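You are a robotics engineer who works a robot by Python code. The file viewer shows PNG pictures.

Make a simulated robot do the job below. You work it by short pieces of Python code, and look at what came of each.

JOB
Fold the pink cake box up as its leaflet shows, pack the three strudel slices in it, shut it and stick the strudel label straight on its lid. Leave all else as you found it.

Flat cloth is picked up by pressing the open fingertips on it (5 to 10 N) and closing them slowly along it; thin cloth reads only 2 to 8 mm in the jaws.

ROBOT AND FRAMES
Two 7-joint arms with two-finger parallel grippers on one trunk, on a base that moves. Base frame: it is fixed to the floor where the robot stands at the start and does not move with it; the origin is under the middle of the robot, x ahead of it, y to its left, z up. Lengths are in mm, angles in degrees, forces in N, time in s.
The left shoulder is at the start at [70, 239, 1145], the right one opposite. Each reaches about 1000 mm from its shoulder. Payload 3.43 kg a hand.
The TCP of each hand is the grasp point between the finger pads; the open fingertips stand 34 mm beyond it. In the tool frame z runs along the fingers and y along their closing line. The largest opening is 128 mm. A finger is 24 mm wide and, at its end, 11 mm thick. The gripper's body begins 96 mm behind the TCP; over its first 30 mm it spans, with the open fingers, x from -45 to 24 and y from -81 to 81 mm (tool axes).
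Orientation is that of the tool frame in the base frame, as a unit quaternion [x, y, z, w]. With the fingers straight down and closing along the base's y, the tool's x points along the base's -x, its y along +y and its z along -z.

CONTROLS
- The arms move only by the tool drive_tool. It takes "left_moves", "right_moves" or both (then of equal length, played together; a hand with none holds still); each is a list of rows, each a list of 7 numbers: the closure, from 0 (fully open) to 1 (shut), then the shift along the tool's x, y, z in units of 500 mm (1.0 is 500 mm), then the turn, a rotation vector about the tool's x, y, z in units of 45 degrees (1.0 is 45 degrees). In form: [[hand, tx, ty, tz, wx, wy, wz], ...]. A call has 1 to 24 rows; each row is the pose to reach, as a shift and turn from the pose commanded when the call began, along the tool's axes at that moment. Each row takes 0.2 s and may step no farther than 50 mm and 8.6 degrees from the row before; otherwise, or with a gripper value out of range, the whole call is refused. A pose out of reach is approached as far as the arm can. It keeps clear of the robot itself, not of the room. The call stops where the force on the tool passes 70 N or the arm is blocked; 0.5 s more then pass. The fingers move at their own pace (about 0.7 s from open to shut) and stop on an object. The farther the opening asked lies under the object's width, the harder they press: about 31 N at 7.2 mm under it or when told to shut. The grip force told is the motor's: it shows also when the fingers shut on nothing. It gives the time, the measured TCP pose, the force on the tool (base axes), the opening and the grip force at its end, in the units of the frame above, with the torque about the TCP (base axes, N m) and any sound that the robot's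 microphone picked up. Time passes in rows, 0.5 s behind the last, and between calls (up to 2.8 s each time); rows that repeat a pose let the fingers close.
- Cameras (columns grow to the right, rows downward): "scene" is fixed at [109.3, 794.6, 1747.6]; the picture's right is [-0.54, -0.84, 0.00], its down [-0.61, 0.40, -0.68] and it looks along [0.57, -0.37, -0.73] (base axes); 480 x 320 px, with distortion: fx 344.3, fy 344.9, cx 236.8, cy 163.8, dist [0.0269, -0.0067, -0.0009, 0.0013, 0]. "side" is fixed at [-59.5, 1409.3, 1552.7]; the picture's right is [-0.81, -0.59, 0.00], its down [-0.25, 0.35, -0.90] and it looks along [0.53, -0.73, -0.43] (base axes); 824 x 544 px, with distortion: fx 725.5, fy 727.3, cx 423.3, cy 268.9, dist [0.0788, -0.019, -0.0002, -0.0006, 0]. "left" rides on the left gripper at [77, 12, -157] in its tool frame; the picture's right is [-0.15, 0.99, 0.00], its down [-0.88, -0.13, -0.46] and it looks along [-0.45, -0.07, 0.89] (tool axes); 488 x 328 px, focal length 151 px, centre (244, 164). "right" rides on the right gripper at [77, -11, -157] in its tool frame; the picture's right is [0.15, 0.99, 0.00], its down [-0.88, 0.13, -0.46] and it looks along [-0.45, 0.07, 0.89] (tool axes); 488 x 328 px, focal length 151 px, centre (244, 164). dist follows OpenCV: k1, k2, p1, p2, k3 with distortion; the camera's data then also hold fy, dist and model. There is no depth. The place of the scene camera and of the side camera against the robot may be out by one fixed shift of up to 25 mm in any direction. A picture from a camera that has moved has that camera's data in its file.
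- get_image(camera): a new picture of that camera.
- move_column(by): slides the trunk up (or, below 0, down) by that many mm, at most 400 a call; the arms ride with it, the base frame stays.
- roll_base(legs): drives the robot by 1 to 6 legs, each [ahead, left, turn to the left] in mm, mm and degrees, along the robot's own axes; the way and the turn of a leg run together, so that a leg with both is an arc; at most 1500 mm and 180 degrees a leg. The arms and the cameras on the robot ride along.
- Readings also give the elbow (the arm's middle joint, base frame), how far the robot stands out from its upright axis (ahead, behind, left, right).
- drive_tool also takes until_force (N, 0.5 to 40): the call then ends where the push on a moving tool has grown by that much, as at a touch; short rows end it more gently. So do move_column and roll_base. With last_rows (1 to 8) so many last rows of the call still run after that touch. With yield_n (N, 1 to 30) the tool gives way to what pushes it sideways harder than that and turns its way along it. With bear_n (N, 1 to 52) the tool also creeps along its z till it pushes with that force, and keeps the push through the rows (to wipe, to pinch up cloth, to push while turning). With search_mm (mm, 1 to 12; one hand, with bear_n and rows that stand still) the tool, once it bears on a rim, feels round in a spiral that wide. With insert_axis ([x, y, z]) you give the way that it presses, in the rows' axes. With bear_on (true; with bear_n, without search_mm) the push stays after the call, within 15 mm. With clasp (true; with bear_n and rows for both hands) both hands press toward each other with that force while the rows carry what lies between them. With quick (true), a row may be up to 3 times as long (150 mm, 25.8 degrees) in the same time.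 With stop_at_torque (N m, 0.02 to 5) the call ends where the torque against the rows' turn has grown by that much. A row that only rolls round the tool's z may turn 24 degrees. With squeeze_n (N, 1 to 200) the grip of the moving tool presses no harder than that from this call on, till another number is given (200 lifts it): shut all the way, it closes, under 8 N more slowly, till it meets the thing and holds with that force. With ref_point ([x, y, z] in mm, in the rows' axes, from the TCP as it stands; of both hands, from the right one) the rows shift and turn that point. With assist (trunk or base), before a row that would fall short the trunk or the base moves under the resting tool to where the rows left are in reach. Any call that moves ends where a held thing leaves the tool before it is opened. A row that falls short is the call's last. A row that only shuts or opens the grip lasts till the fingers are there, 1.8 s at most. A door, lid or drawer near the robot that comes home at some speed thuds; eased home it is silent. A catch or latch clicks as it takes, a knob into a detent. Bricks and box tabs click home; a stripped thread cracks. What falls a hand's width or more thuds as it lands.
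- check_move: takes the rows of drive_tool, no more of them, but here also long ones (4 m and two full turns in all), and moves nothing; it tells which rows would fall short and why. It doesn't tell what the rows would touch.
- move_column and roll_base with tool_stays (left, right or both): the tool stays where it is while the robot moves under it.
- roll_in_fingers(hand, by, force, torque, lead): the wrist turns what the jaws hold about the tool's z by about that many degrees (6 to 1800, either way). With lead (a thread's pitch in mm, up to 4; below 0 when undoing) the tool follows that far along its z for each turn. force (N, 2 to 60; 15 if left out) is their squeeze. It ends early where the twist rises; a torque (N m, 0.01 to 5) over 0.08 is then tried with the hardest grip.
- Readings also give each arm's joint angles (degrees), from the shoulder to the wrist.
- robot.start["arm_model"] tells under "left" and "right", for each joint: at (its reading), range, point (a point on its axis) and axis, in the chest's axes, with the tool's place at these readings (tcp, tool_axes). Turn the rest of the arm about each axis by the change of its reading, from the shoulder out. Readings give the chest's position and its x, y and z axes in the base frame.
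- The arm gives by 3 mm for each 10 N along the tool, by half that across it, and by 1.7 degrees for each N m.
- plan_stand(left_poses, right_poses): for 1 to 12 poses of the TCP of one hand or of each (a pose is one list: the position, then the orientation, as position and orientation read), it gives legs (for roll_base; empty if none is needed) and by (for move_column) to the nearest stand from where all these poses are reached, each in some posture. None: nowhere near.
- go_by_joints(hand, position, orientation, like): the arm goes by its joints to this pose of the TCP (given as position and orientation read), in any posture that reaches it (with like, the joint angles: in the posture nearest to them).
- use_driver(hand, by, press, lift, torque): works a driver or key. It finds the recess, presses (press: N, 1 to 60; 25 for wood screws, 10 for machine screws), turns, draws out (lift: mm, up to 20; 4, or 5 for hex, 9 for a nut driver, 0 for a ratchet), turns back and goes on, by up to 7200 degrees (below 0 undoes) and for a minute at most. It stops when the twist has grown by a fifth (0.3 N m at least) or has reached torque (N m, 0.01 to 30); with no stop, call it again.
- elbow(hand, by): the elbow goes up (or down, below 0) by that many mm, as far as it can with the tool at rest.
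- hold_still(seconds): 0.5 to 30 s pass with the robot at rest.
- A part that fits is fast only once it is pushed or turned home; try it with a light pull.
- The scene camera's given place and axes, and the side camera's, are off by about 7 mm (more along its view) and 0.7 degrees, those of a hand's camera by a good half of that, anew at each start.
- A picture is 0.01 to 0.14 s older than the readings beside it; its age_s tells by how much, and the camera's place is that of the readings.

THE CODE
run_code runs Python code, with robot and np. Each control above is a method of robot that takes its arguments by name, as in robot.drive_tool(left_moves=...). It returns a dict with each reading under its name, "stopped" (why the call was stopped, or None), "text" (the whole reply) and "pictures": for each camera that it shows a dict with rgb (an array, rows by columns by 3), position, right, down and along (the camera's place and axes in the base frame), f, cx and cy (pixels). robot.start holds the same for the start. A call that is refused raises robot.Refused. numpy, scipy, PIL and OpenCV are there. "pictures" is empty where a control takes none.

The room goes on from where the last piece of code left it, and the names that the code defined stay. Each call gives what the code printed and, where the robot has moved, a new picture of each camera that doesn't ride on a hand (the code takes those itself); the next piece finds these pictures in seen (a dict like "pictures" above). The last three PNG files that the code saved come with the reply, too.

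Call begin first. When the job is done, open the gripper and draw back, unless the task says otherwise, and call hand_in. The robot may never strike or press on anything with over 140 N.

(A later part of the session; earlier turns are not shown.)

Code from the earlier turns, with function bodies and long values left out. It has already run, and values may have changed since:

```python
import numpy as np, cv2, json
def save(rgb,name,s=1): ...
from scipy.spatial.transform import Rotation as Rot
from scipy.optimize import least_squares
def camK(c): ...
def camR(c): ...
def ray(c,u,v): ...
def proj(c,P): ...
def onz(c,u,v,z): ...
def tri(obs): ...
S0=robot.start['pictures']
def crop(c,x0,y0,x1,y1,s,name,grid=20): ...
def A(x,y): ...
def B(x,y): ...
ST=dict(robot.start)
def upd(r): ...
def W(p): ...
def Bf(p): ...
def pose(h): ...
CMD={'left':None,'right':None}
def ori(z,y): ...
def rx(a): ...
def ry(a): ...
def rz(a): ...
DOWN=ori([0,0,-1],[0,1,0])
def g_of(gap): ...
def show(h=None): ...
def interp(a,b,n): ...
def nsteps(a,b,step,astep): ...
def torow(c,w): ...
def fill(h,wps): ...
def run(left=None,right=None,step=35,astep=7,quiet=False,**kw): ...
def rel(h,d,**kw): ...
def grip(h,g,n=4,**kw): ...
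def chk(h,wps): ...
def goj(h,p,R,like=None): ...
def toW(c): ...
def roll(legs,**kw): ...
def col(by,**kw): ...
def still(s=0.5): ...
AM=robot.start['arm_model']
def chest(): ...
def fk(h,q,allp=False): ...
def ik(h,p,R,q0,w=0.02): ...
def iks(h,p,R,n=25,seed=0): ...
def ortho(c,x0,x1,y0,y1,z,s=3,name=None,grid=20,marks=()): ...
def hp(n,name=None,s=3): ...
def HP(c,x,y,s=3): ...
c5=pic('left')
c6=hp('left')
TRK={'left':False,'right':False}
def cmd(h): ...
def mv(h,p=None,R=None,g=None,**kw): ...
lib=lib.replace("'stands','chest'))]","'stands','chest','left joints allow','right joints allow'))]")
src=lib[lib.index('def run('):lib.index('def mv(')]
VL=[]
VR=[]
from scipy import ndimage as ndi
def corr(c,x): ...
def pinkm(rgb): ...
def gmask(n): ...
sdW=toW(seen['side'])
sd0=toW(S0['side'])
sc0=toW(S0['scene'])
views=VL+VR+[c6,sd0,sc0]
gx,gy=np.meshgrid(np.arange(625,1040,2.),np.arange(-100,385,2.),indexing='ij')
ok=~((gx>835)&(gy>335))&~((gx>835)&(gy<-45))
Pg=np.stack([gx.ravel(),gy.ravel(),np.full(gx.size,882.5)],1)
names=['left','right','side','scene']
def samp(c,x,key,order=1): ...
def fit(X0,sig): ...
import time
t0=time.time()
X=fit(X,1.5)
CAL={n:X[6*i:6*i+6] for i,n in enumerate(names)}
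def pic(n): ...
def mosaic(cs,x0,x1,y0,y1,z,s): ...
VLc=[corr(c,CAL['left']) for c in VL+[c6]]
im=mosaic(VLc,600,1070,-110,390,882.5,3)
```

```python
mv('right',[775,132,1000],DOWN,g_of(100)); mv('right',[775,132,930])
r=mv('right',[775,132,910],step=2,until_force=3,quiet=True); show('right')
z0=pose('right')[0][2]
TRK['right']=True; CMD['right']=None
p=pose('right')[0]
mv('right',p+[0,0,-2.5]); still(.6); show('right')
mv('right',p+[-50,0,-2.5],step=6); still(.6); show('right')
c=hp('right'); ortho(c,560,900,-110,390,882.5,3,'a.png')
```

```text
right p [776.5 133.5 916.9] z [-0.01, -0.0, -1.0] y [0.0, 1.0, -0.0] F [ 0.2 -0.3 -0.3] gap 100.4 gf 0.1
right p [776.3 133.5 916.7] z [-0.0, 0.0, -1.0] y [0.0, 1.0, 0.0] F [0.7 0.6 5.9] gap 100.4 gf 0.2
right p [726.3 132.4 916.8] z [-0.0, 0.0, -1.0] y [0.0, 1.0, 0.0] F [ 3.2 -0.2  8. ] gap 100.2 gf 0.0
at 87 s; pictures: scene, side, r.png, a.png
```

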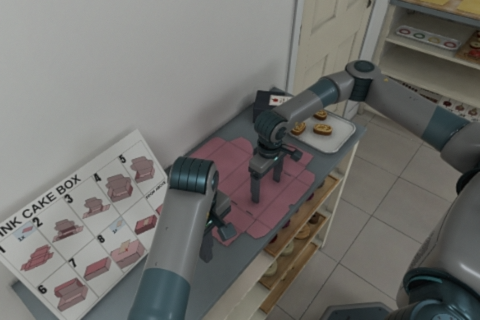

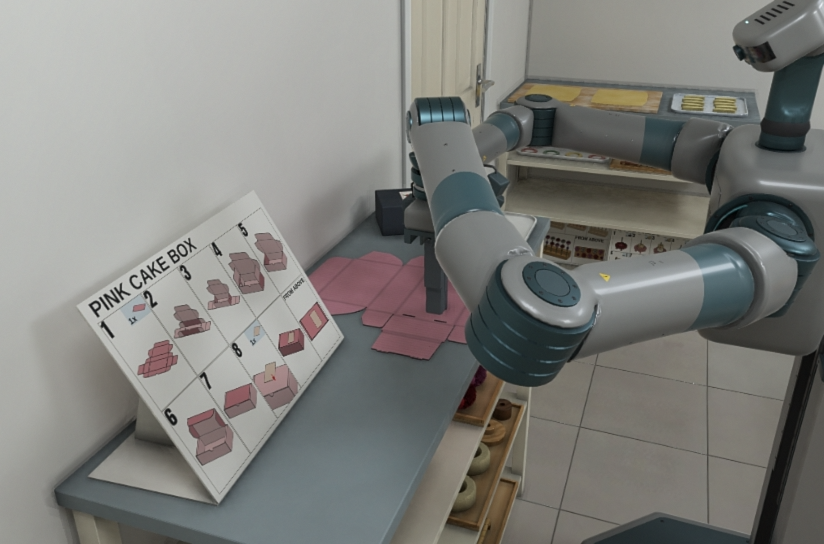

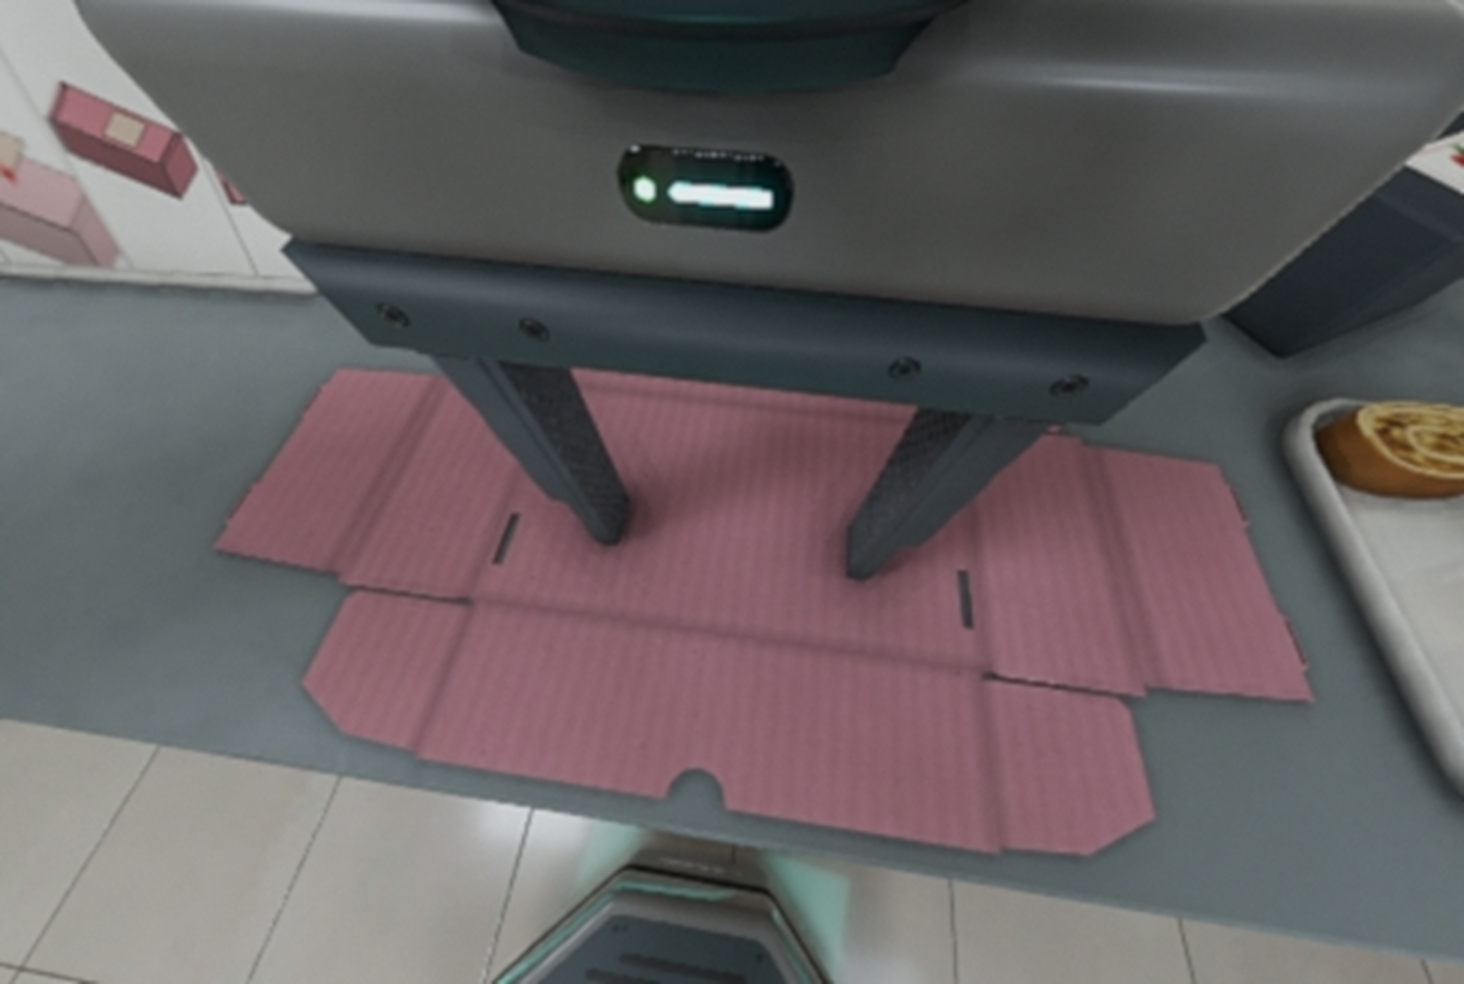

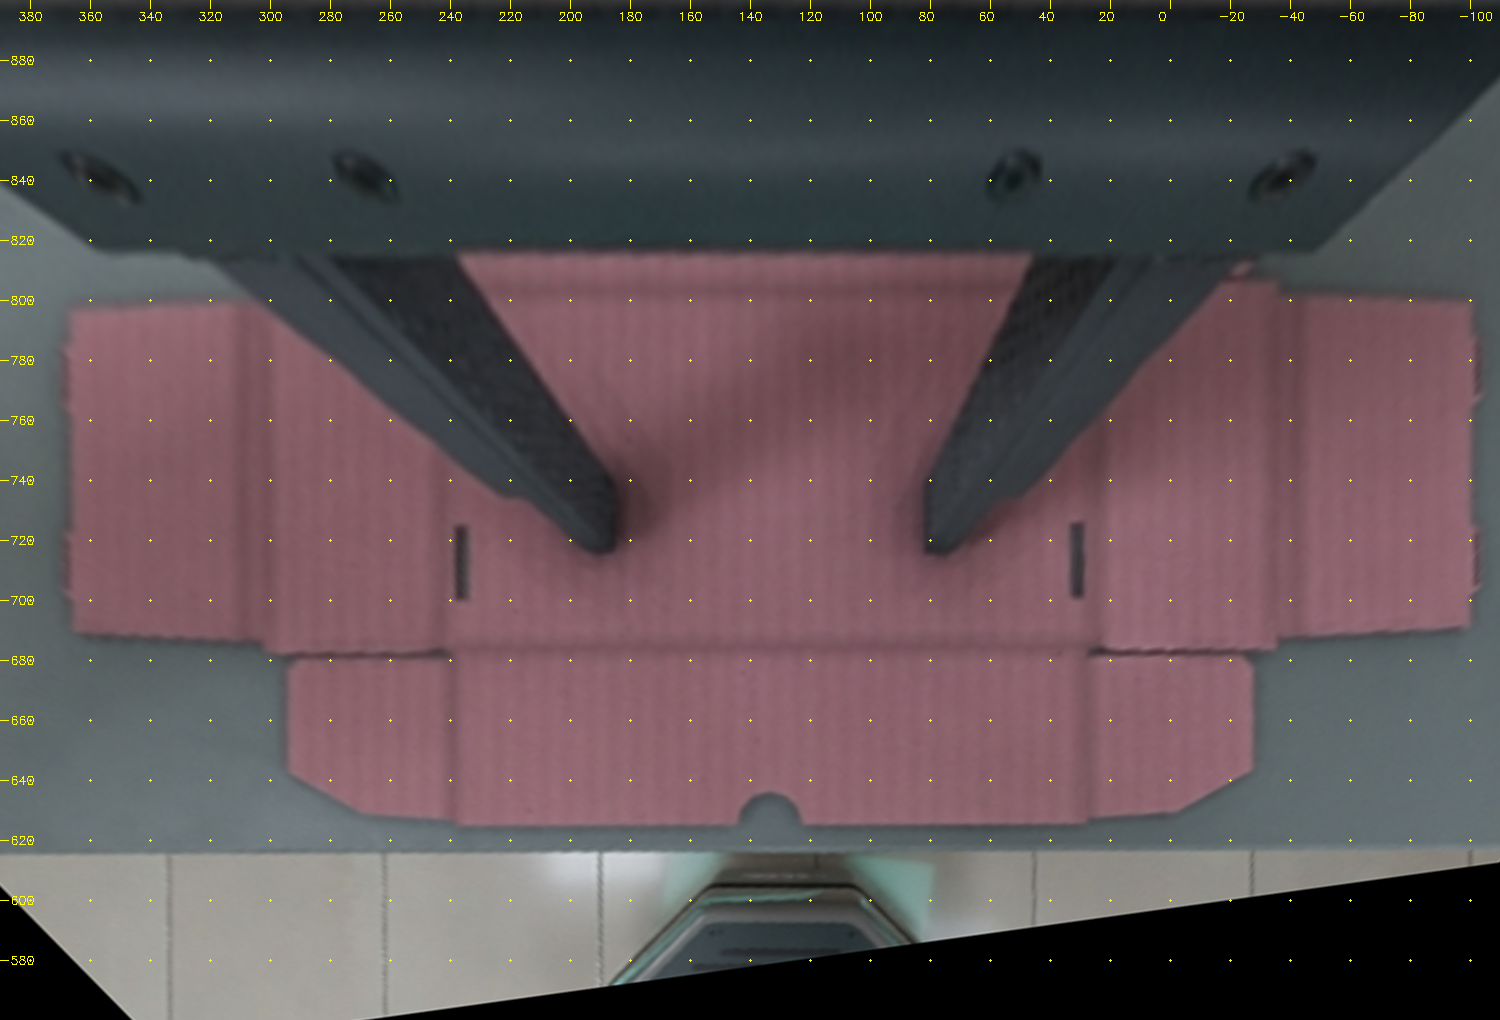

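```python
def tip(p,R,d=34,x=0,y=0): return np.array(p,float)-R@np.array([x,y,d],float)
TRK['right']=False
mv('right',[726,132,935]); 
R1=ry(-15)@DOWN
mv('right',tip([775,132,900],R1),R1)
r=rel('right',[0,0,-25],step=2,until_force=3,quiet=True); show('right')
TRK['right']=True; CMD['right']=None
p=pose('right')[0]
mv('right',p+[0,0,-3.5]); still(.6); show('right')
for i in range(1,3):
    mv('right',p+[-15*i,0,-3.5],step=3); still(.6); show('right')
c=pic('right'); ortho(c,560,900,-110,390,882.5,3,'a.png')
```

```text
right p [766.4 132.9 919.1] z [0.26, 0.0, -0.96] y [-0.0, 1.0, 0.0] F [-0.1 -0.9  0.2] gap 100.1 gf 0.1
right p [766.4 133.1 918.9] z [0.27, 0.0, -0.96] y [-0.0, 1.0, -0.0] F [ 0.4 -0.1  9.2] gap 100.2 gf 0.1
right p [753.2 131.1 918.3] z [0.27, 0.0, -0.96] y [-0.0, 1.0, 0.0] F [ 3.2 -0.9  8. ] gap 100.1 gf 0.0
short right 4.4
right p [737.7 131.8 919.5] z [0.27, 0.0, -0.96] y [0.0, 1.0, 0.0] F [ 2.  -1.2  6.1] gap 100.1 gf 0.1
at 97 s; pictures: scene, side, a.png
```

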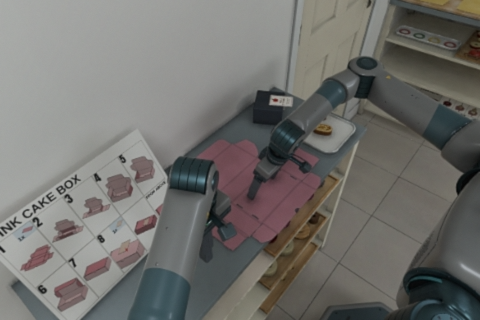

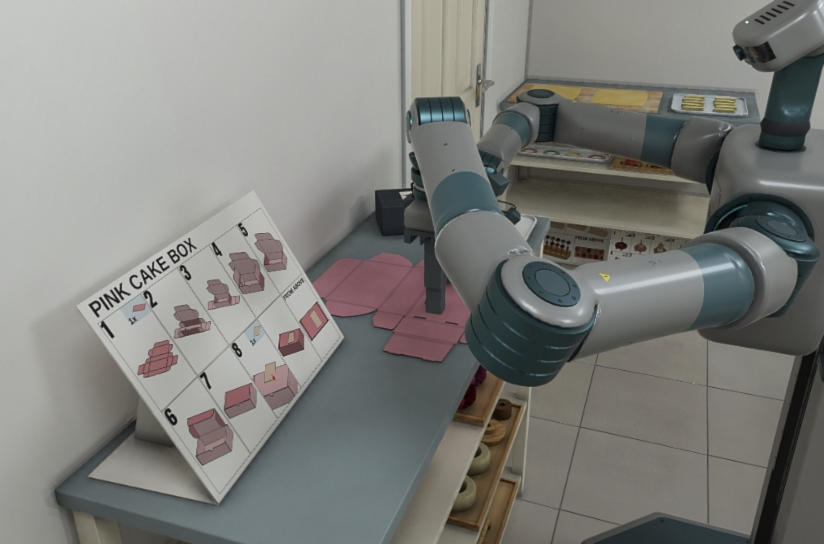

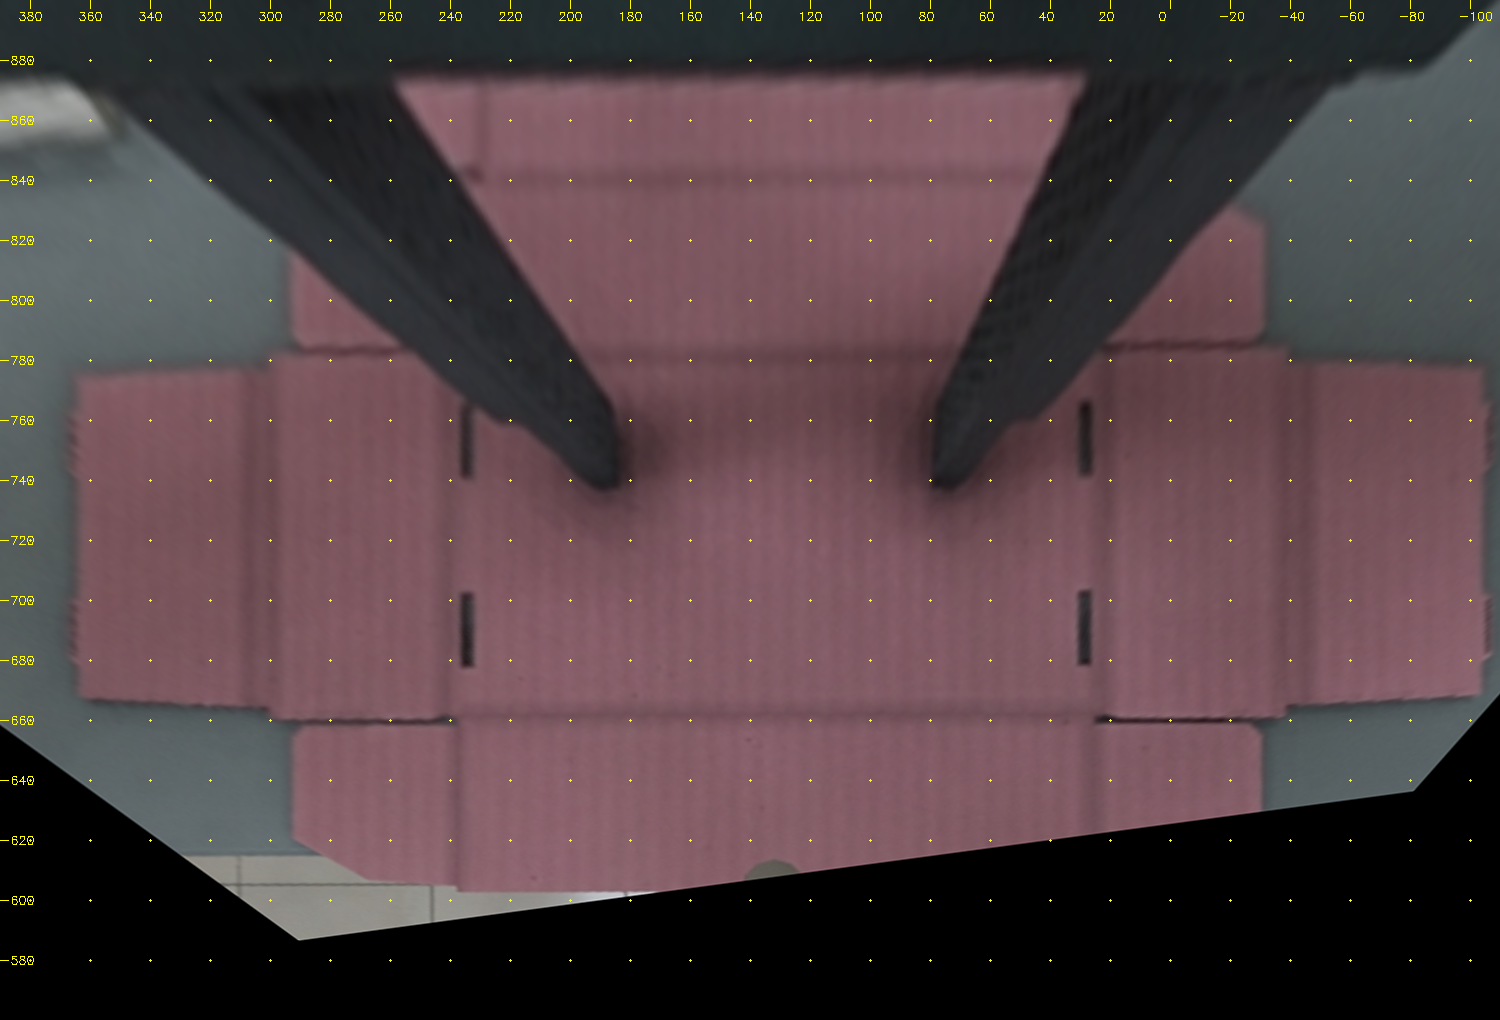

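```python
mv('right',p+[-52,0,-4],step=3); still(.6); show('right')
lib4=r'''
ZT=880.; ZB=881.3   # table, card mid-plane
BOX=dict(x=700.,y=132.,yaw=0.,z=ZB,F=0.,B=0.,FL=0.,FR=0.,BL=0.,BR=0.,SL=0.,SR=0.,RL=0.,RR=0.,IL=0.,IR=0.,LID=0.,WL=0.,WR=0.,T=0.)
def T4(R=np.eye(3),t=(0,0,0)):
    M=np.eye(4);M[:3,:3]=R;M[:3,3]=t;return M
def frames(b):
    # every panel frame: x away from its crease, y along the crease, z the inner side
    f={}; f['base']=T4(rz(b['yaw']),(b['x'],b['y'],b['z']))
    def ch(par,t,az,a): return f[par]@T4(rz(az),t)@T4(ry(-a))
    f['F']=ch('base',(-58.6,0,0),180,b['F']); f['B']=ch('base',(58.6,0,0),0,b['B'])
    f['FL']=ch('F',(0,-105.3,0),-90,b['FL']); f['FR']=ch('F',(0,105.3,0),90,b['FR'])
    f['BL']=ch('B',(0,105.3,0),90,b['BL']); f['BR']=ch('B',(0,-105.3,0),-90,b['BR'])
    for s,sg in (('L',1),('R',-1)):
        f['S'+s]=ch('base',(0,sg*109.7,0),90*sg,b['S'+s]); f['R'+s]=ch('S'+s,(58,0,0),0,b['R'+s]); f['I'+s]=ch('R'+s,(7.7,0,0),0,b['I'+s])
    f['LID']=ch('B',(59.5,0,0),0,b['LID']); f['T']=ch('LID',(114.5,0,0),0,b['T'])
    f['WL']=ch('LID',(0,97.7,0),90,b['WL']); f['WR']=ch('LID',(0,-97.7,0),-90,b['WR'])
    return f
ear=np.array([(0,4),(51,4),(55,8),(55,41),(30,55),(0,57.5)]); wing=np.array([(0,3),(8,4),(22,12),(36,28),(50,51),(50,91),(0,108)])
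SH={'base':[(-58.6,-109.7),(58.6,-109.7),(58.6,109.7),(-58.6,109.7)],
'F':[(0,-105.3),(59,-105.3),(59,-10),(51,-7),(48.5,0),(51,7),(59,10),(59,105.3),(0,105.3)],'B':[(0,-105.3),(59.5,-105.3),(59.5,105.3),(0,105.3)],
'FL':ear,'FR':ear*[1,-1],'BL':ear*[1,-1],'BR':ear,'LID':[(0,-97.7),(114.5,-97.7),(114.5,97.7),(0,97.7)],
'T':[(0,-93.5),(38,-93.5),(50,-88),(54.5,-77),(54.5,77),(50,88),(38,93.5),(0,93.5)],'WL':wing*[1,-1],'WR':wing}
for s in 'LR':
    SH['S'+s]=[(0,-60.7),(58,-60.7),(58,60.7),(0,60.7)]; SH['R'+s]=[(0,-56.3),(7.7,-56.3),(7.7,56.3),(0,56.3)]; SH['I'+s]=[(0,-56.3),(56,-53.5),(56,53.5),(0,56.3)]
def pt(b,k,x,y,z=0): return (frames(b)[k]@np.array([x,y,z,1.]))[:3]
def polys(b):
    f=frames(b); return {k:(np.c_[np.array(v,float),np.zeros(len(v)),np.ones(len(v))]@f[k].T)[:,:3] for k,v in SH.items()}
def view(c,b=None,name='a.png',s=3,box=None,flip=None,pts=()):
    im=np.ascontiguousarray(c['rgb']); H,Wd=im.shape[:2]
    if flip is None: flip=c['name'] in ('left','right')
    if flip: im=im[::-1,::-1]
    if box is None: box=(0,0,Wd,H)
    im=cv2.resize(im[box[1]:box[3],box[0]:box[2]],None,fx=s,fy=s,interpolation=cv2.INTER_CUBIC).copy()
    def px(P):
        uv=proj(c,P)
        if flip: uv=np.array([Wd-1,H-1])-uv
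        return (uv-np.array(box[:2])+.5)*s-.5
    if b is not None:
        for k,P in polys(b).items():
            if ((P-c['position'])@c['along']).min()>10: cv2.polylines(im,[np.round(px(P)*8).astype(np.int32)],True,(0,255,0),1,cv2.LINE_AA,3)
    for P in pts: cv2.drawMarker(im,tuple(np.round(px(P)[0]).astype(int)),(0,255,255),0,12)
    if name: save(im,name)
    def back(x,y):
        uv=(np.array([x,y],float)+.5)/s-.5+np.array(box[:2])
        if flip: uv=np.array([Wd-1,H-1])-uv
        return (c,uv[0],uv[1])
    c['back']=back
    return im
def fitb(b,keys,obs,pri=0.01):
    # obs: ((cam,u,v), panel, x, y)
    def mk(x): d=dict(b); d.update(zip(keys,map(float,x))); return d
    x0=np.array([b[k] for k in keys],float)
    def res(x):
        d=mk(x); return np.r_[np.concatenate([proj(o[0][0],pt(d,*o[1:]))[0]-o[0][1:] for o in obs]),pri*(x-x0)]
    s=least_squares(res,x0); print({k:round(float(v),1) for k,v in zip(keys,s.x)},'res',s.fun[:2*len(obs)]); return mk(s.x)
'''
exec(lib4); open('lib4.py','w').write(lib4)
c=pic('right'); BOX.update(x=703.,y=132.); view(c,BOX,'a.png')
```

```text
short right 5.0
right p [717.1 132.2 919. ] z [0.27, -0.0, -0.96] y [0.0, 1.0, -0.0] F [ 5.6 -0.3 11.5] gap 100.1 gf 0.1
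at 100 s; pictures: scene, side, a.png
```

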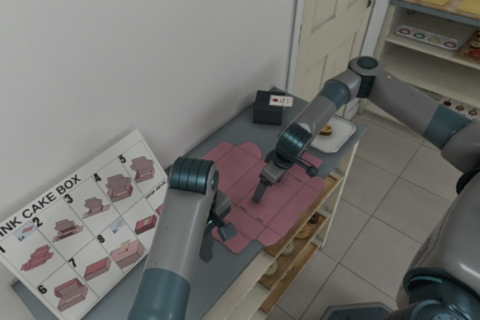

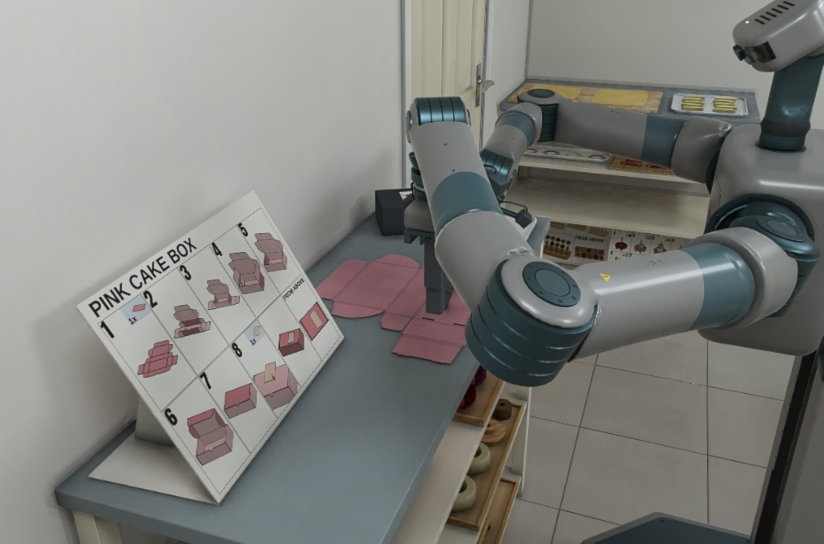

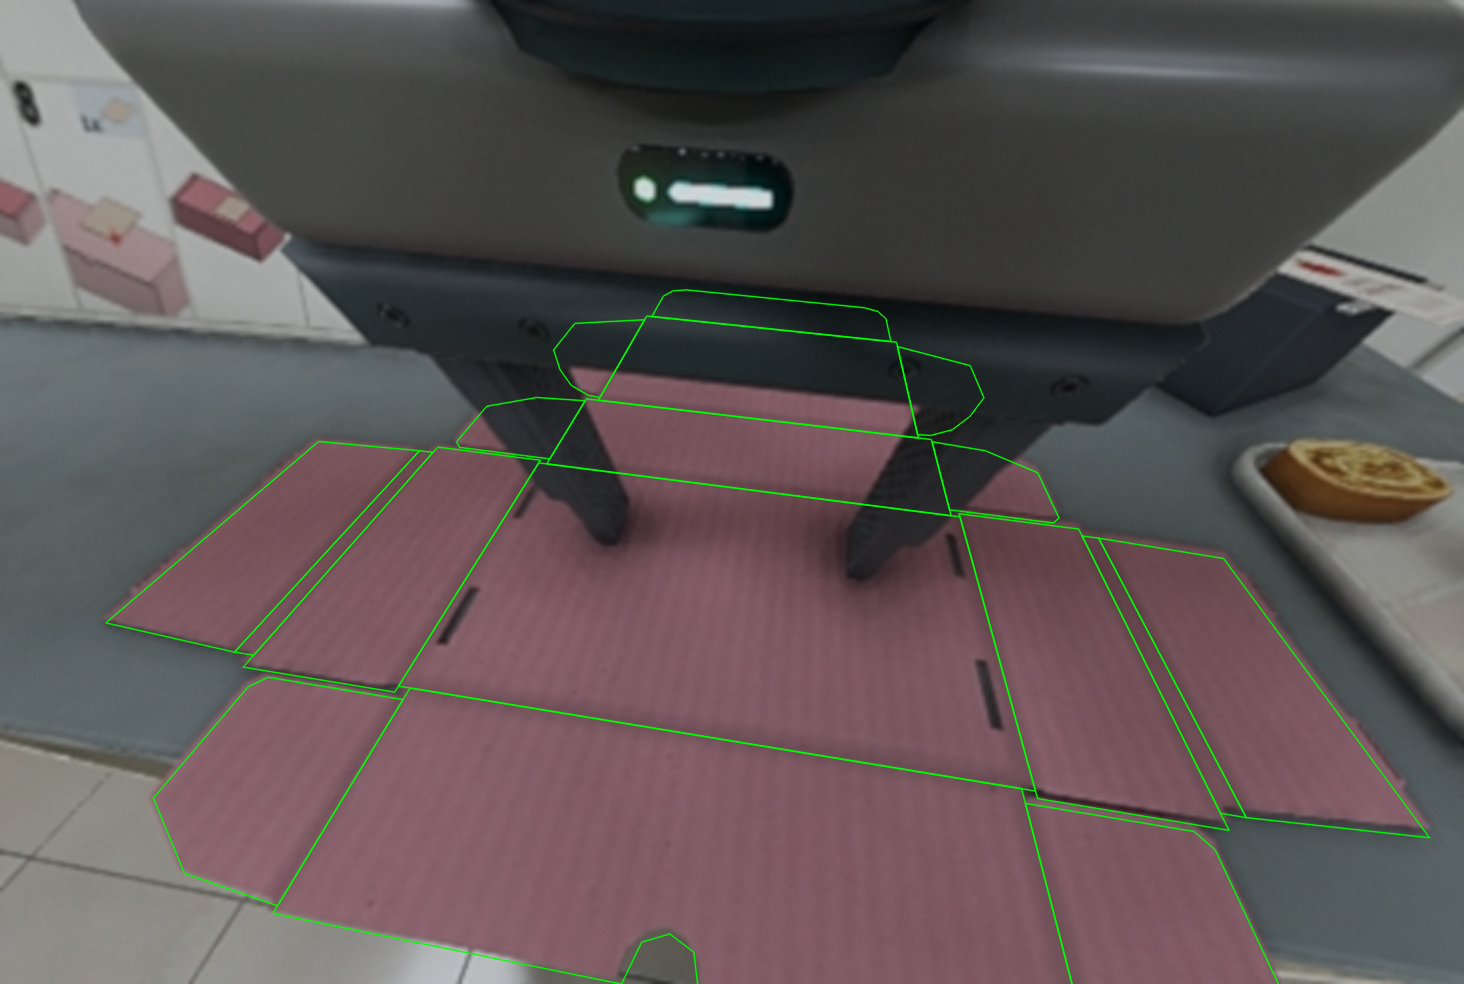

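```python
lib5=r'''
def press(h,p,R,g=None,d=3.5,above=15):
    # p: fingertip place (x,y); lowers till touch, then bears on by d mm
    TRK[h]=False
    gap=ST[h+'_finger_gap'] if g is None else (1-g)*128
    low=min((R@np.array([x,y,34.]))[2] for x in(-12,12) for y in (-gap/2-11,gap/2+11))
    t=tip([p[0],p[1],0],R); t[2]=(p[2] if len(p)>2 else 882.7)-low
    mv(h,t+[0,0,above],R,g); mv(h,t+[0,0,5])
    r=mv(h,t+[0,0,-6],step=2,until_force=3,quiet=True)
    q=pose(h)[0]; print('touch dz',round(q[2]-t[2],1),bool(r['stopped']))
    TRK[h]=True; CMD[h]=None
    mv(h,q+[0,0,-d],quiet=True); still(.5); show(h)
def free(h,d=(0,0,30),**kw):
    TRK[h]=False; return rel(h,d,**kw)
def corners(gap=0,which='both'):
    ys=[-gap/2-11,gap/2+11] if which=='both' else ([gap/2,gap/2+11] if which=='+' else [-gap/2-11,-gap/2])
    return np.array([[x,y,34.] for x in(-12,12) for y in ys])
def pushpose(b,k,x,y,R,side=-1,gap=0,which='both'):
    # TCP place at which the fingertip touches panel k at (x,y) from its outer (-1) or inner (+1) side
    M=frames(b)[k]; n=-side*M[:3,2]; C=corners(gap,which)@R.T; d=C@n
    w=np.exp((d-d.max())/2.5); c=(w@C)/w.sum(); c=c+n*(d.max()-c@n)
    return (M@np.array([x,y,side*1.2,1]))[:3]-c
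def bx(b=None,**k): d=dict(BOX if b is None else b); d.update(k); return d
def handpts(p,R,gap=0,h='left',n=5):
    sy=12 if h=='left' else -11
    B=[((-12,12),(gap/2,gap/2+11),(-5,34)),((-12,12),(-gap/2-11,-gap/2),(-5,34)),((-12,12),(gap/2,gap/2+16),(-96,-5)),((-12,12),(-gap/2-16,-gap/2),(-96,-5)),
       ((-45,24),(-81,81),(-126,-96)),((-48,38),(-78,78),(-165,-126)),((-48,48),(-48,48),(-290,-165)),((55,105),(sy-25,sy+25),(-195,-145))]
    out=[]
    for bb in B:
        g=[np.linspace(a,b_,max(2,int((b_-a)/n/(1 if bb[2][1]>-90 else 2))+1)) for a,b_ in bb]; G=np.stack(np.meshgrid(*g,indexing='ij'),-1)
        m=np.ones(G.shape[:3],bool); m[1:-1,1:-1,1:-1]=False; out.append(G[m])
    return np.vstack(out)@R.T+p
from scipy.spatial import cKDTree
def hh(l,r,gl=0,gr=0):
    return round(float(cKDTree(handpts(*l,gl,'left')).query(handpts(*r,gr,'right'))[0].min()),1)
def reach(h,p,R,q0=None):
    q,e=ik(h,np.array(p,float),R,ST[h+'_joint angles'] if q0 is None else q0); rg=np.array(AM[h]['range'])
    print(h,'err',round(e,1),'q',q,'margin',round(float(np.min(np.minimum(q-rg[:,0],rg[:,1]-q)))),'elbow',fk(h,q,True)[2][3]); return q
'''
exec(lib5); open('lib5.py','w').write(lib5)
BOX.update(x=704.)
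free('right',[0,0,40])
roll([[-60,0,0]])
RH=ry(15)@DOWN
press('right',[718,132],RH,g_of(100))
RP=rz(-20)@ry(-55)@DOWN
p0=pushpose(bx(F=0),'F',45,-35,RP)+[0,0,-12]
print(p0); q=reach('left',p0,RP); p1=pushpose(bx(F=125),'F',45,-35,RP); reach('left',p1,RP,q); print(hh((p1,RP),pose('right'),0,100))
chk('left',[([500,330,1020],RP),(p0+[-40,10,0],RP),(p0,RP),(p1,RP)]);
```

```text
short right 4.8
None [48.8, 168.6, 17.0]
touch dz 0.1 True
right p [726.6 132.4 918.5] z [-0.26, 0.0, -0.97] y [-0.0, 1.0, 0.0] F [0.1 0.5 6. ] gap 100.2 gf 0.0
[567.8 178.9 877.8]
left err 12.7 q [  99.2   10.7 -131.8  144.  -164.    93.1  -49.9] margin 0 elbow [ 586.7  443.9 1193.5]
left err 0.0 q [ 110.1   17.1 -127.2  138.6 -156.7   76.9  -56.7] margin 5 elbow [ 561.9  489.3 1271.7]
41.9
left hand would fall short: row 1, 2, 3, 4 (row 1: joint 4 at its end (1 is at the shoulder); short by 99.0 mm and 32.0 degrees; another posture of the arm reaches the last pose; with assist the robot looks for a place from which the rows are in reach)
at 107 s; pictures: scene, side
```

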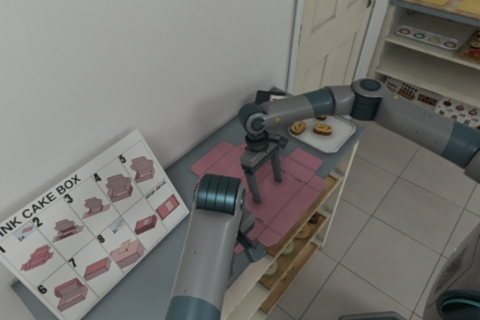

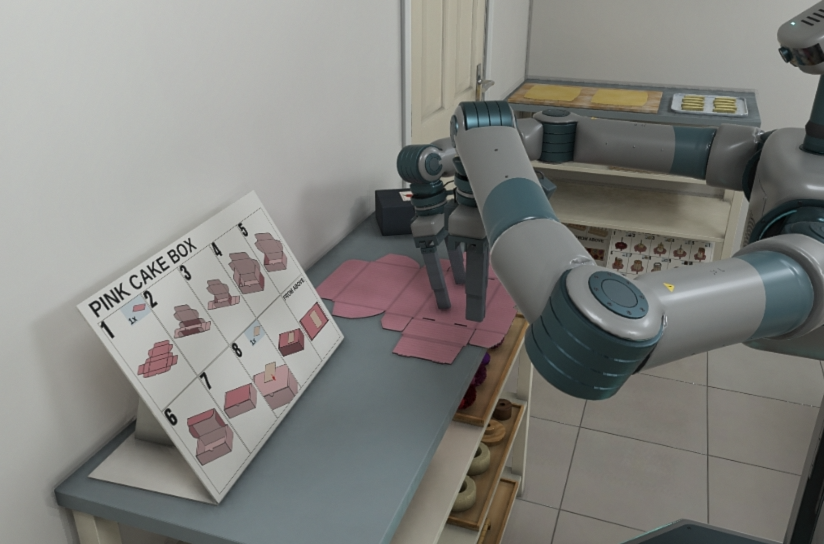

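```python
free('right',[0,0,25],quiet=True)
col(130)
RP=rz(-15)@ry(-45)@DOWN
p0=pushpose(bx(F=0),'F',47,-35,RP)+[0,0,-14]
print(p0); q=reach('left',p0,RP); p1=pushpose(bx(F=125),'F',45,-35,RP); reach('left',p1,RP,q)
pr=np.array([726.6,132.4,918.5]); reach('right',pr,RH); print(hh((p1,RP),(pr,RH),0,100))
chk('left',[([540,300,1030],RP),(p0+[-30,10,0],RP),(p0,RP),(p1,RP)]); show()
```

```text
None [49.3, 173.9, 1273.1]
[567.  175.4 881.7]
left err 0.3 q [  89.8    6.9 -138.3  133.4 -164.    86.8  -44.9] margin 0 elbow [ 592.1  419.2 1247.2]
left err 0.0 q [  99.9   10.3 -134.   128.7 -155.8   73.9  -51.2] margin 8 elbow [ 587.5  443.5 1323.7]
right err 0.0 q [  80.7   10.1  -94.1   67.4  -83.7   89.3 -123. ] margin 26 elbow [ 584.5 -132.2 1201.7]
43.1
left hand would fall short: row 1, 2, 3, 4 (row 1: joint 4 at its end (1 is at the shoulder); short by 126.0 mm and 23.0 degrees; another posture of the arm reaches the last pose; with assist the robot looks for a place from which the rows are in reach)
left p [ 581.   481.2 1208.9] z [-0.0, -0.0, -1.0] y [-0.0, 1.0, -0.0] F [-0.   0.6 -0.1] gap 0.2 gf 21.6
right p [ 726.5  131.  1070.6] z [-0.26, -0.0, -0.96] y [-0.0, 1.0, -0.0] F [ 0.4 -0.  -0.3] gap 100.2 gf 0.0
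at 110 s; pictures: scene, side
```

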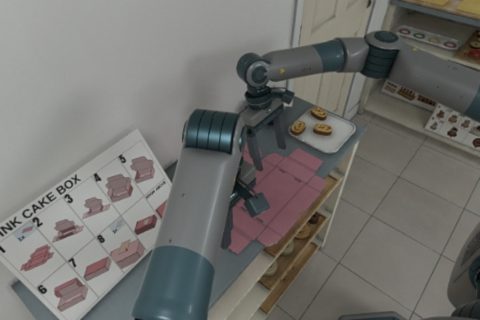

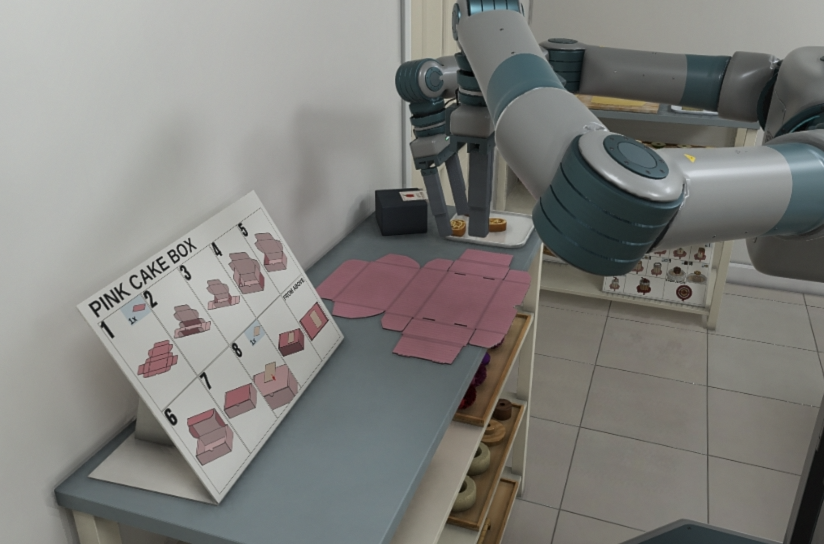

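```python
def fam(h,p,R,n=30):
    seen_=[]
    for m,q in iks(h,p,R,n):
        if all(np.abs(q-s).max()>12 for s in seen_): seen_.append(q); print(round(m),q,fk(h,q,True)[2][3])
fam('left',p0,RP)
print(ST['left_joint angles'])
for wp in ([([600,350,1000],DOWN),([600,250,970],RP),(p0+[-30,10,40],RP),(p0,RP),(p1,RP)],):
    chk('left',wp)
RP2=rz(-45)@ry(-45)@DOWN
p0=pushpose(bx(F=0),'F',47,-35,RP2)+[0,0,-14];p1=pushpose(bx(F=125),'F',45,-35,RP2)
fam('left',p0,RP2)
chk('left',[([600,350,1000],DOWN),([600,250,970],RP2),(p0+[-30,10,40],RP2),(p0,RP2),(p1,RP2)]);
```

```text
11 [  2.7   4.8 -39.4 133.4 -13.1 -91.1  21.3] [209.2 405.1 846.2]
11 [ -6.8  -9.8 -26.9 133.4 -16.3 -85.6   0.7] [143.  302.8 853.1]
11 [ 15.4  16.5 -54.5 133.4  -8.2 -95.   41.9] [293.3 486.  874.7]
11 [ 24.7  21.6 -65.  133.4  -4.7 -96.4  54.2] [347.3 520.  906.7]
11 [  64.3   23.6 -108.9  133.4    8.5  -94.8   99.5] [ 524.4  533.  1087.3]
1 [-10.8 -18.6 -20.8 133.4 162.7  82.2 169.4] [118.2 242.8 872.4]
0 [  90.4    6.2 -139.   133.4 -164.    86.6  -43.9] [ 592.5  414.9 1251. ]
0 [  -3.8   -4.6  -31.3  133.4  164.    87.6 -172. ] [162.8 339.1 846.6]
0 [-12.4 -23.  -18.  133.4 -17.5 -80.5 -16.1] [109.6 213.8 885.4]
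[104.1, 60.3, -78.5, 118.0, -72.2, 107.1, -118.6]
every row is in reach
12 [ 36.5  38.7 -70.3 132.3  21.1 -66.5  39.2] [383.7 633.7 995.3]
12 [  77.5   35.4 -120.8  132.3    6.9  -56.2   83.8] [ 517.8  614.8 1177.3]
12 [  87.3   29.  -133.9  132.3    0.7  -55.3   99.3] [ 549.2  576.8 1232.2]
12 [ 12.   23.1 -37.6 132.3  24.1 -79.1   8.3] [273.  539.7 885.3]
12 [  0.4   0.2 -15.8 132.3  20.3 -91.3 -20.9] [197.9 382.7 845. ]
6 [  33.4   37.7  -66.4  132.3 -158.2   67.7 -144.1] [372.1 628.4 982. ]
0 [  12.    23.   -37.5  132.3 -155.9   79.2 -171.9] [272.6 539.1 884.9]
0 [ -2.6 -23.    1.3 132.3  11.9 -99.4 -48.5] [178.1 223.6 877.6]
every row is in reach
at 110 s; pictures: scene, side
```

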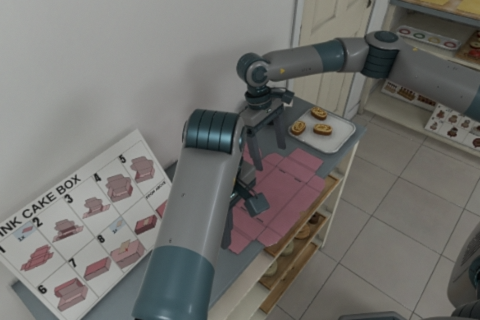

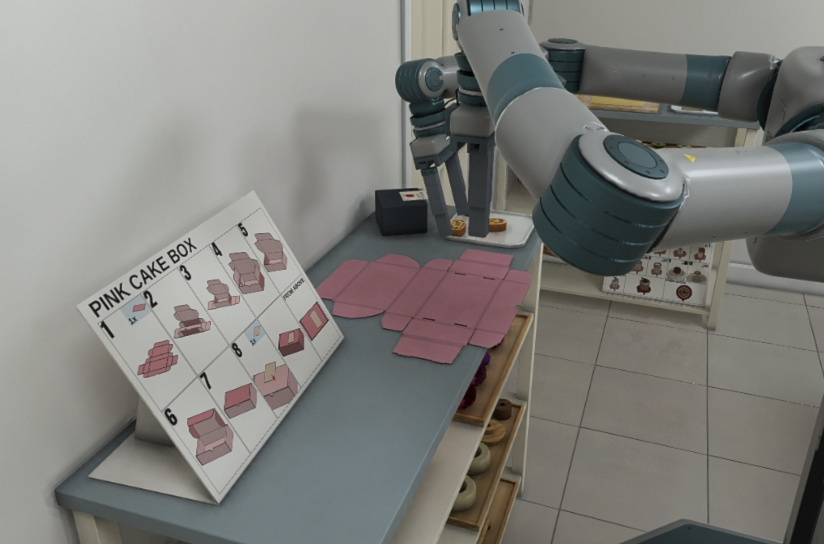

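```python
press('right',[718,132],RH,g_of(100),d=4.5)
p0=pushpose(bx(F=0),'F',48,-35,RP)+[0,0,-17]
run(left=[([600,350,1000],DOWN),([600,250,970],RP),(p0+[-30,10,40],RP),(p0+[-30,10,0],RP)]); show()
print(ST['left_joint angles'])
mv('left',p0,RP,step=10); show('left')
pa=pushpose(bx(F=30),'F',50,-35,RP)
mv('left',[p0[0],p0[1],pa[2]],RP,step=5); still(.5); show()
a=view(pic('right'),bx(F=35),'a.png'); view(pic('left'),bx(F=35),'b.png');
```

```text
touch dz 0.3 True
right p [727.4 131.5 918.5] z [-0.25, -0.0, -0.97] y [-0.0, 1.0, -0.0] F [-1.7 -4.  11.9] gap 100.1 gf 0.0
left p [536.7 182.2 878.6] z [0.68, -0.18, -0.71] y [0.26, 0.97, -0.0] F [-0.3  0.4 -0.1] gap 0.2 gf 21.4
right p [727.6 131.5 918.6] z [-0.25, -0.0, -0.97] y [-0.0, 1.0, -0.0] F [-1.2 -1.2  9.3] gap 100.1 gf 0.2
[93.3, -1.8, -146.4, 137.9, -163.9, 90.4, -31.3]
left p [564.4 176.  877.5] z [0.68, -0.18, -0.71] y [0.26, 0.97, -0.0] F [-0.1  0.6 -0.1] gap 0.2 gf 21.3
left p [566.4 177.4 920.8] z [0.68, -0.18, -0.71] y [0.26, 0.97, -0.0] F [-1.1  0.3 -4.2] gap 0.2 gf 21.4
right p [726.4 131.1 921.3] z [-0.25, -0.0, -0.97] y [-0.0, 1.0, -0.0] F [-0.8 -0.7 16.4] gap 100.1 gf 0.1
at 125 s; pictures: scene, side, a.png, b.png
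```

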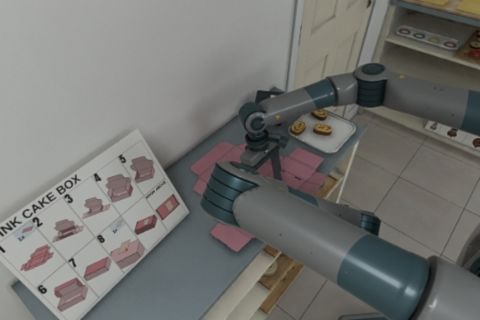

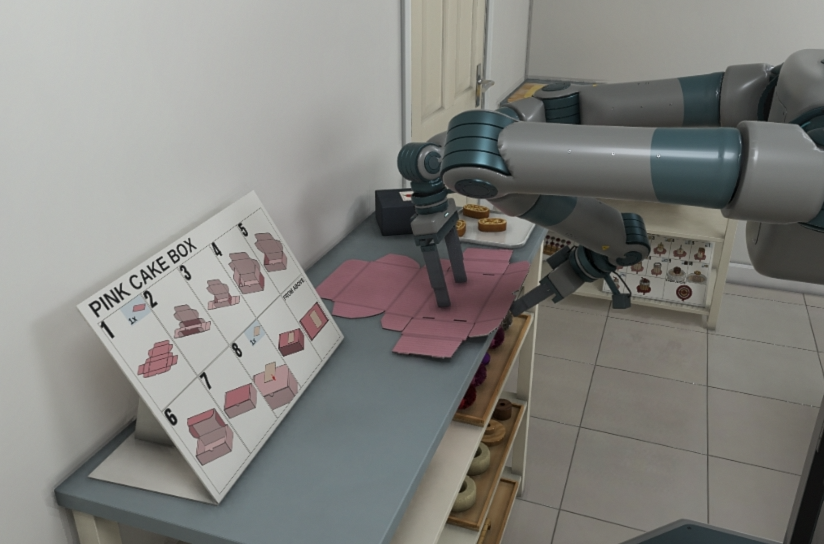

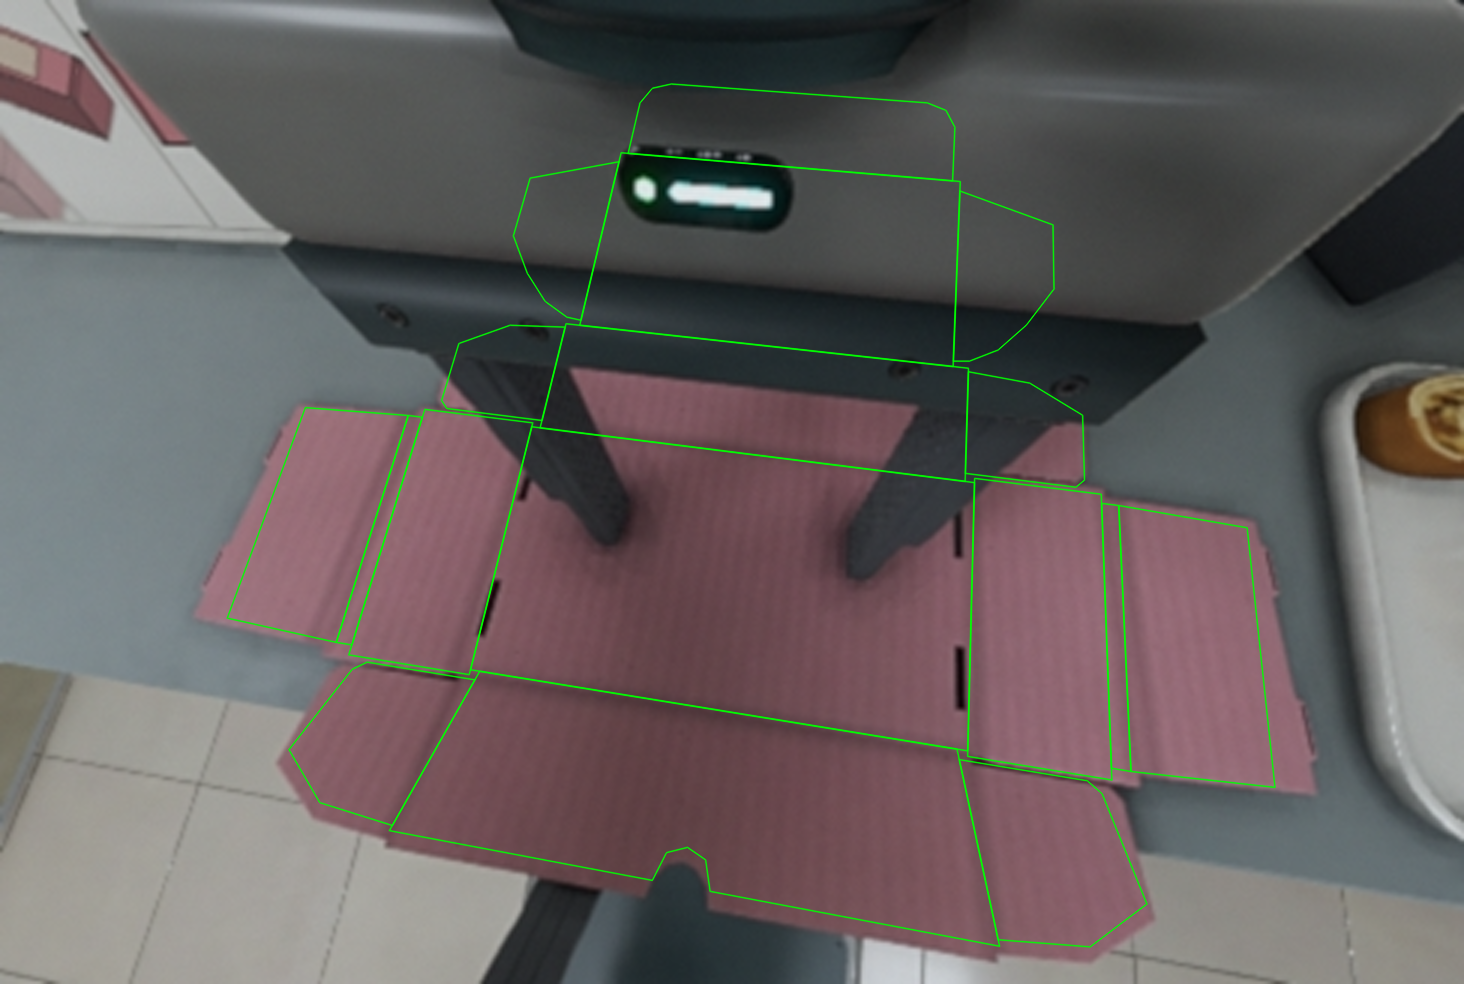

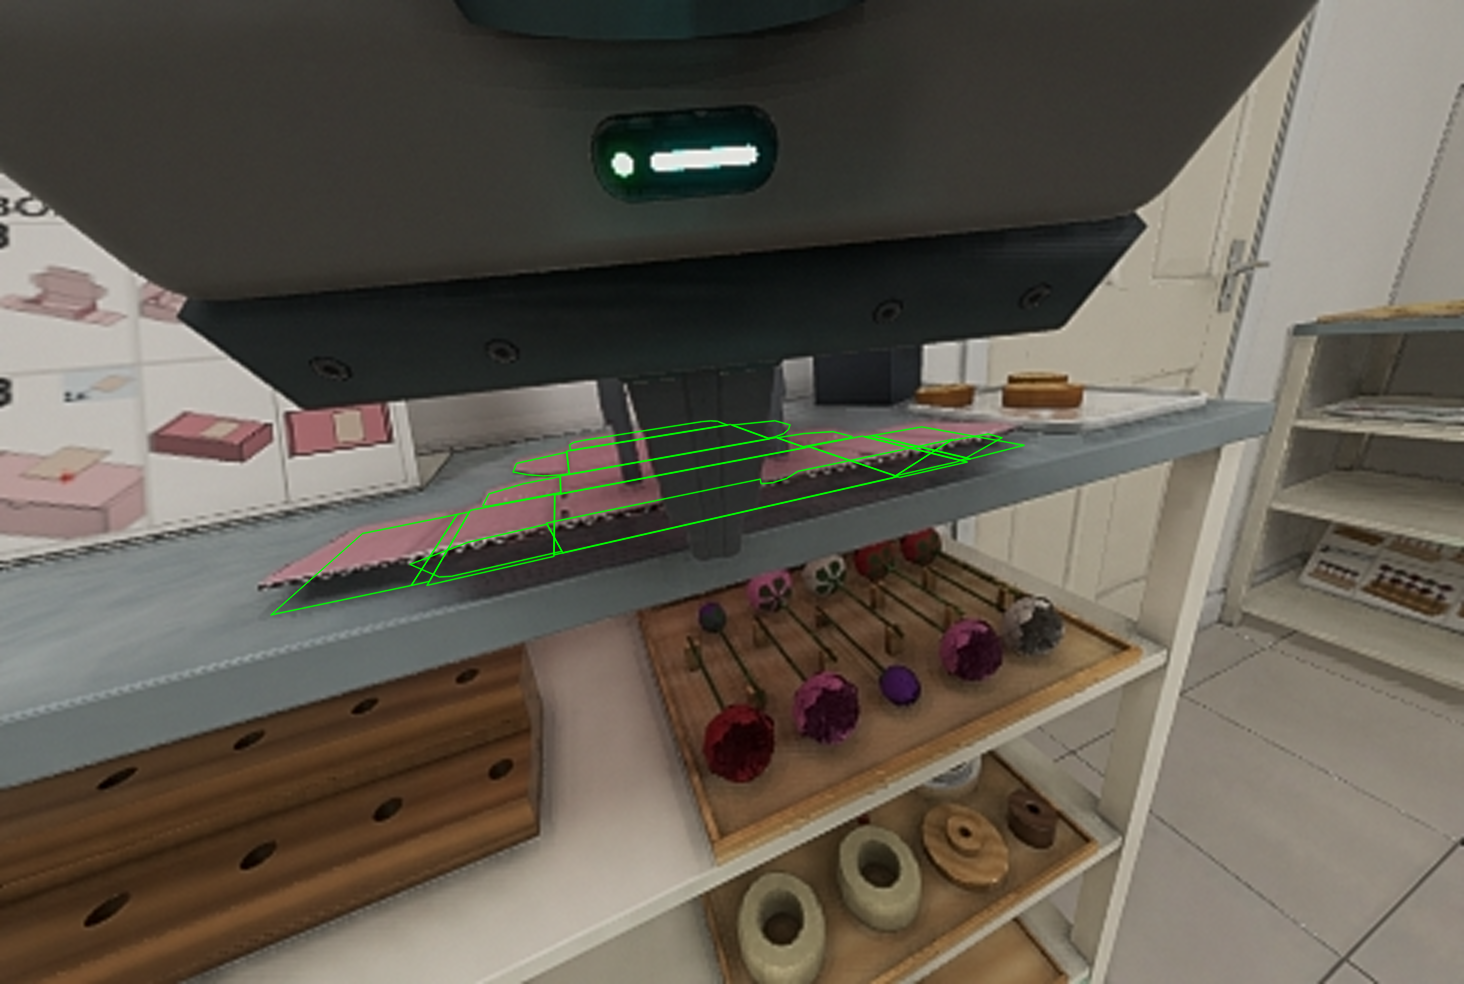

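```python
mv('left',p0+[0,0,0],RP,step=8); still(.5); show()
view(pic('left'),None,'a.png')
free('right',[0,0,15],quiet=True)
press('right',[690,132],RH,g_of(100),d=7)
view(pic('right'),bx(F=5),'b.png');
```

```text
left p [566.5 174.7 877.2] z [0.68, -0.18, -0.71] y [0.26, 0.97, -0.0] F [-0.7  0.6  0.2] gap 0.2 gf 21.2
right p [728.3 130.9 918.1] z [-0.25, -0.0, -0.97] y [-0.0, 1.0, -0.0] F [ 3.8  1.9 10. ] gap 100.1 gf 0.1
touch dz -0.5 True
right p [697.8 132.2 917.8] z [-0.26, -0.0, -0.97] y [-0.0, 1.0, -0.0] F [-4.1  0.4 15.3] gap 100.2 gf 0.1
at 133 s; pictures: scene, side, a.png, b.png
```

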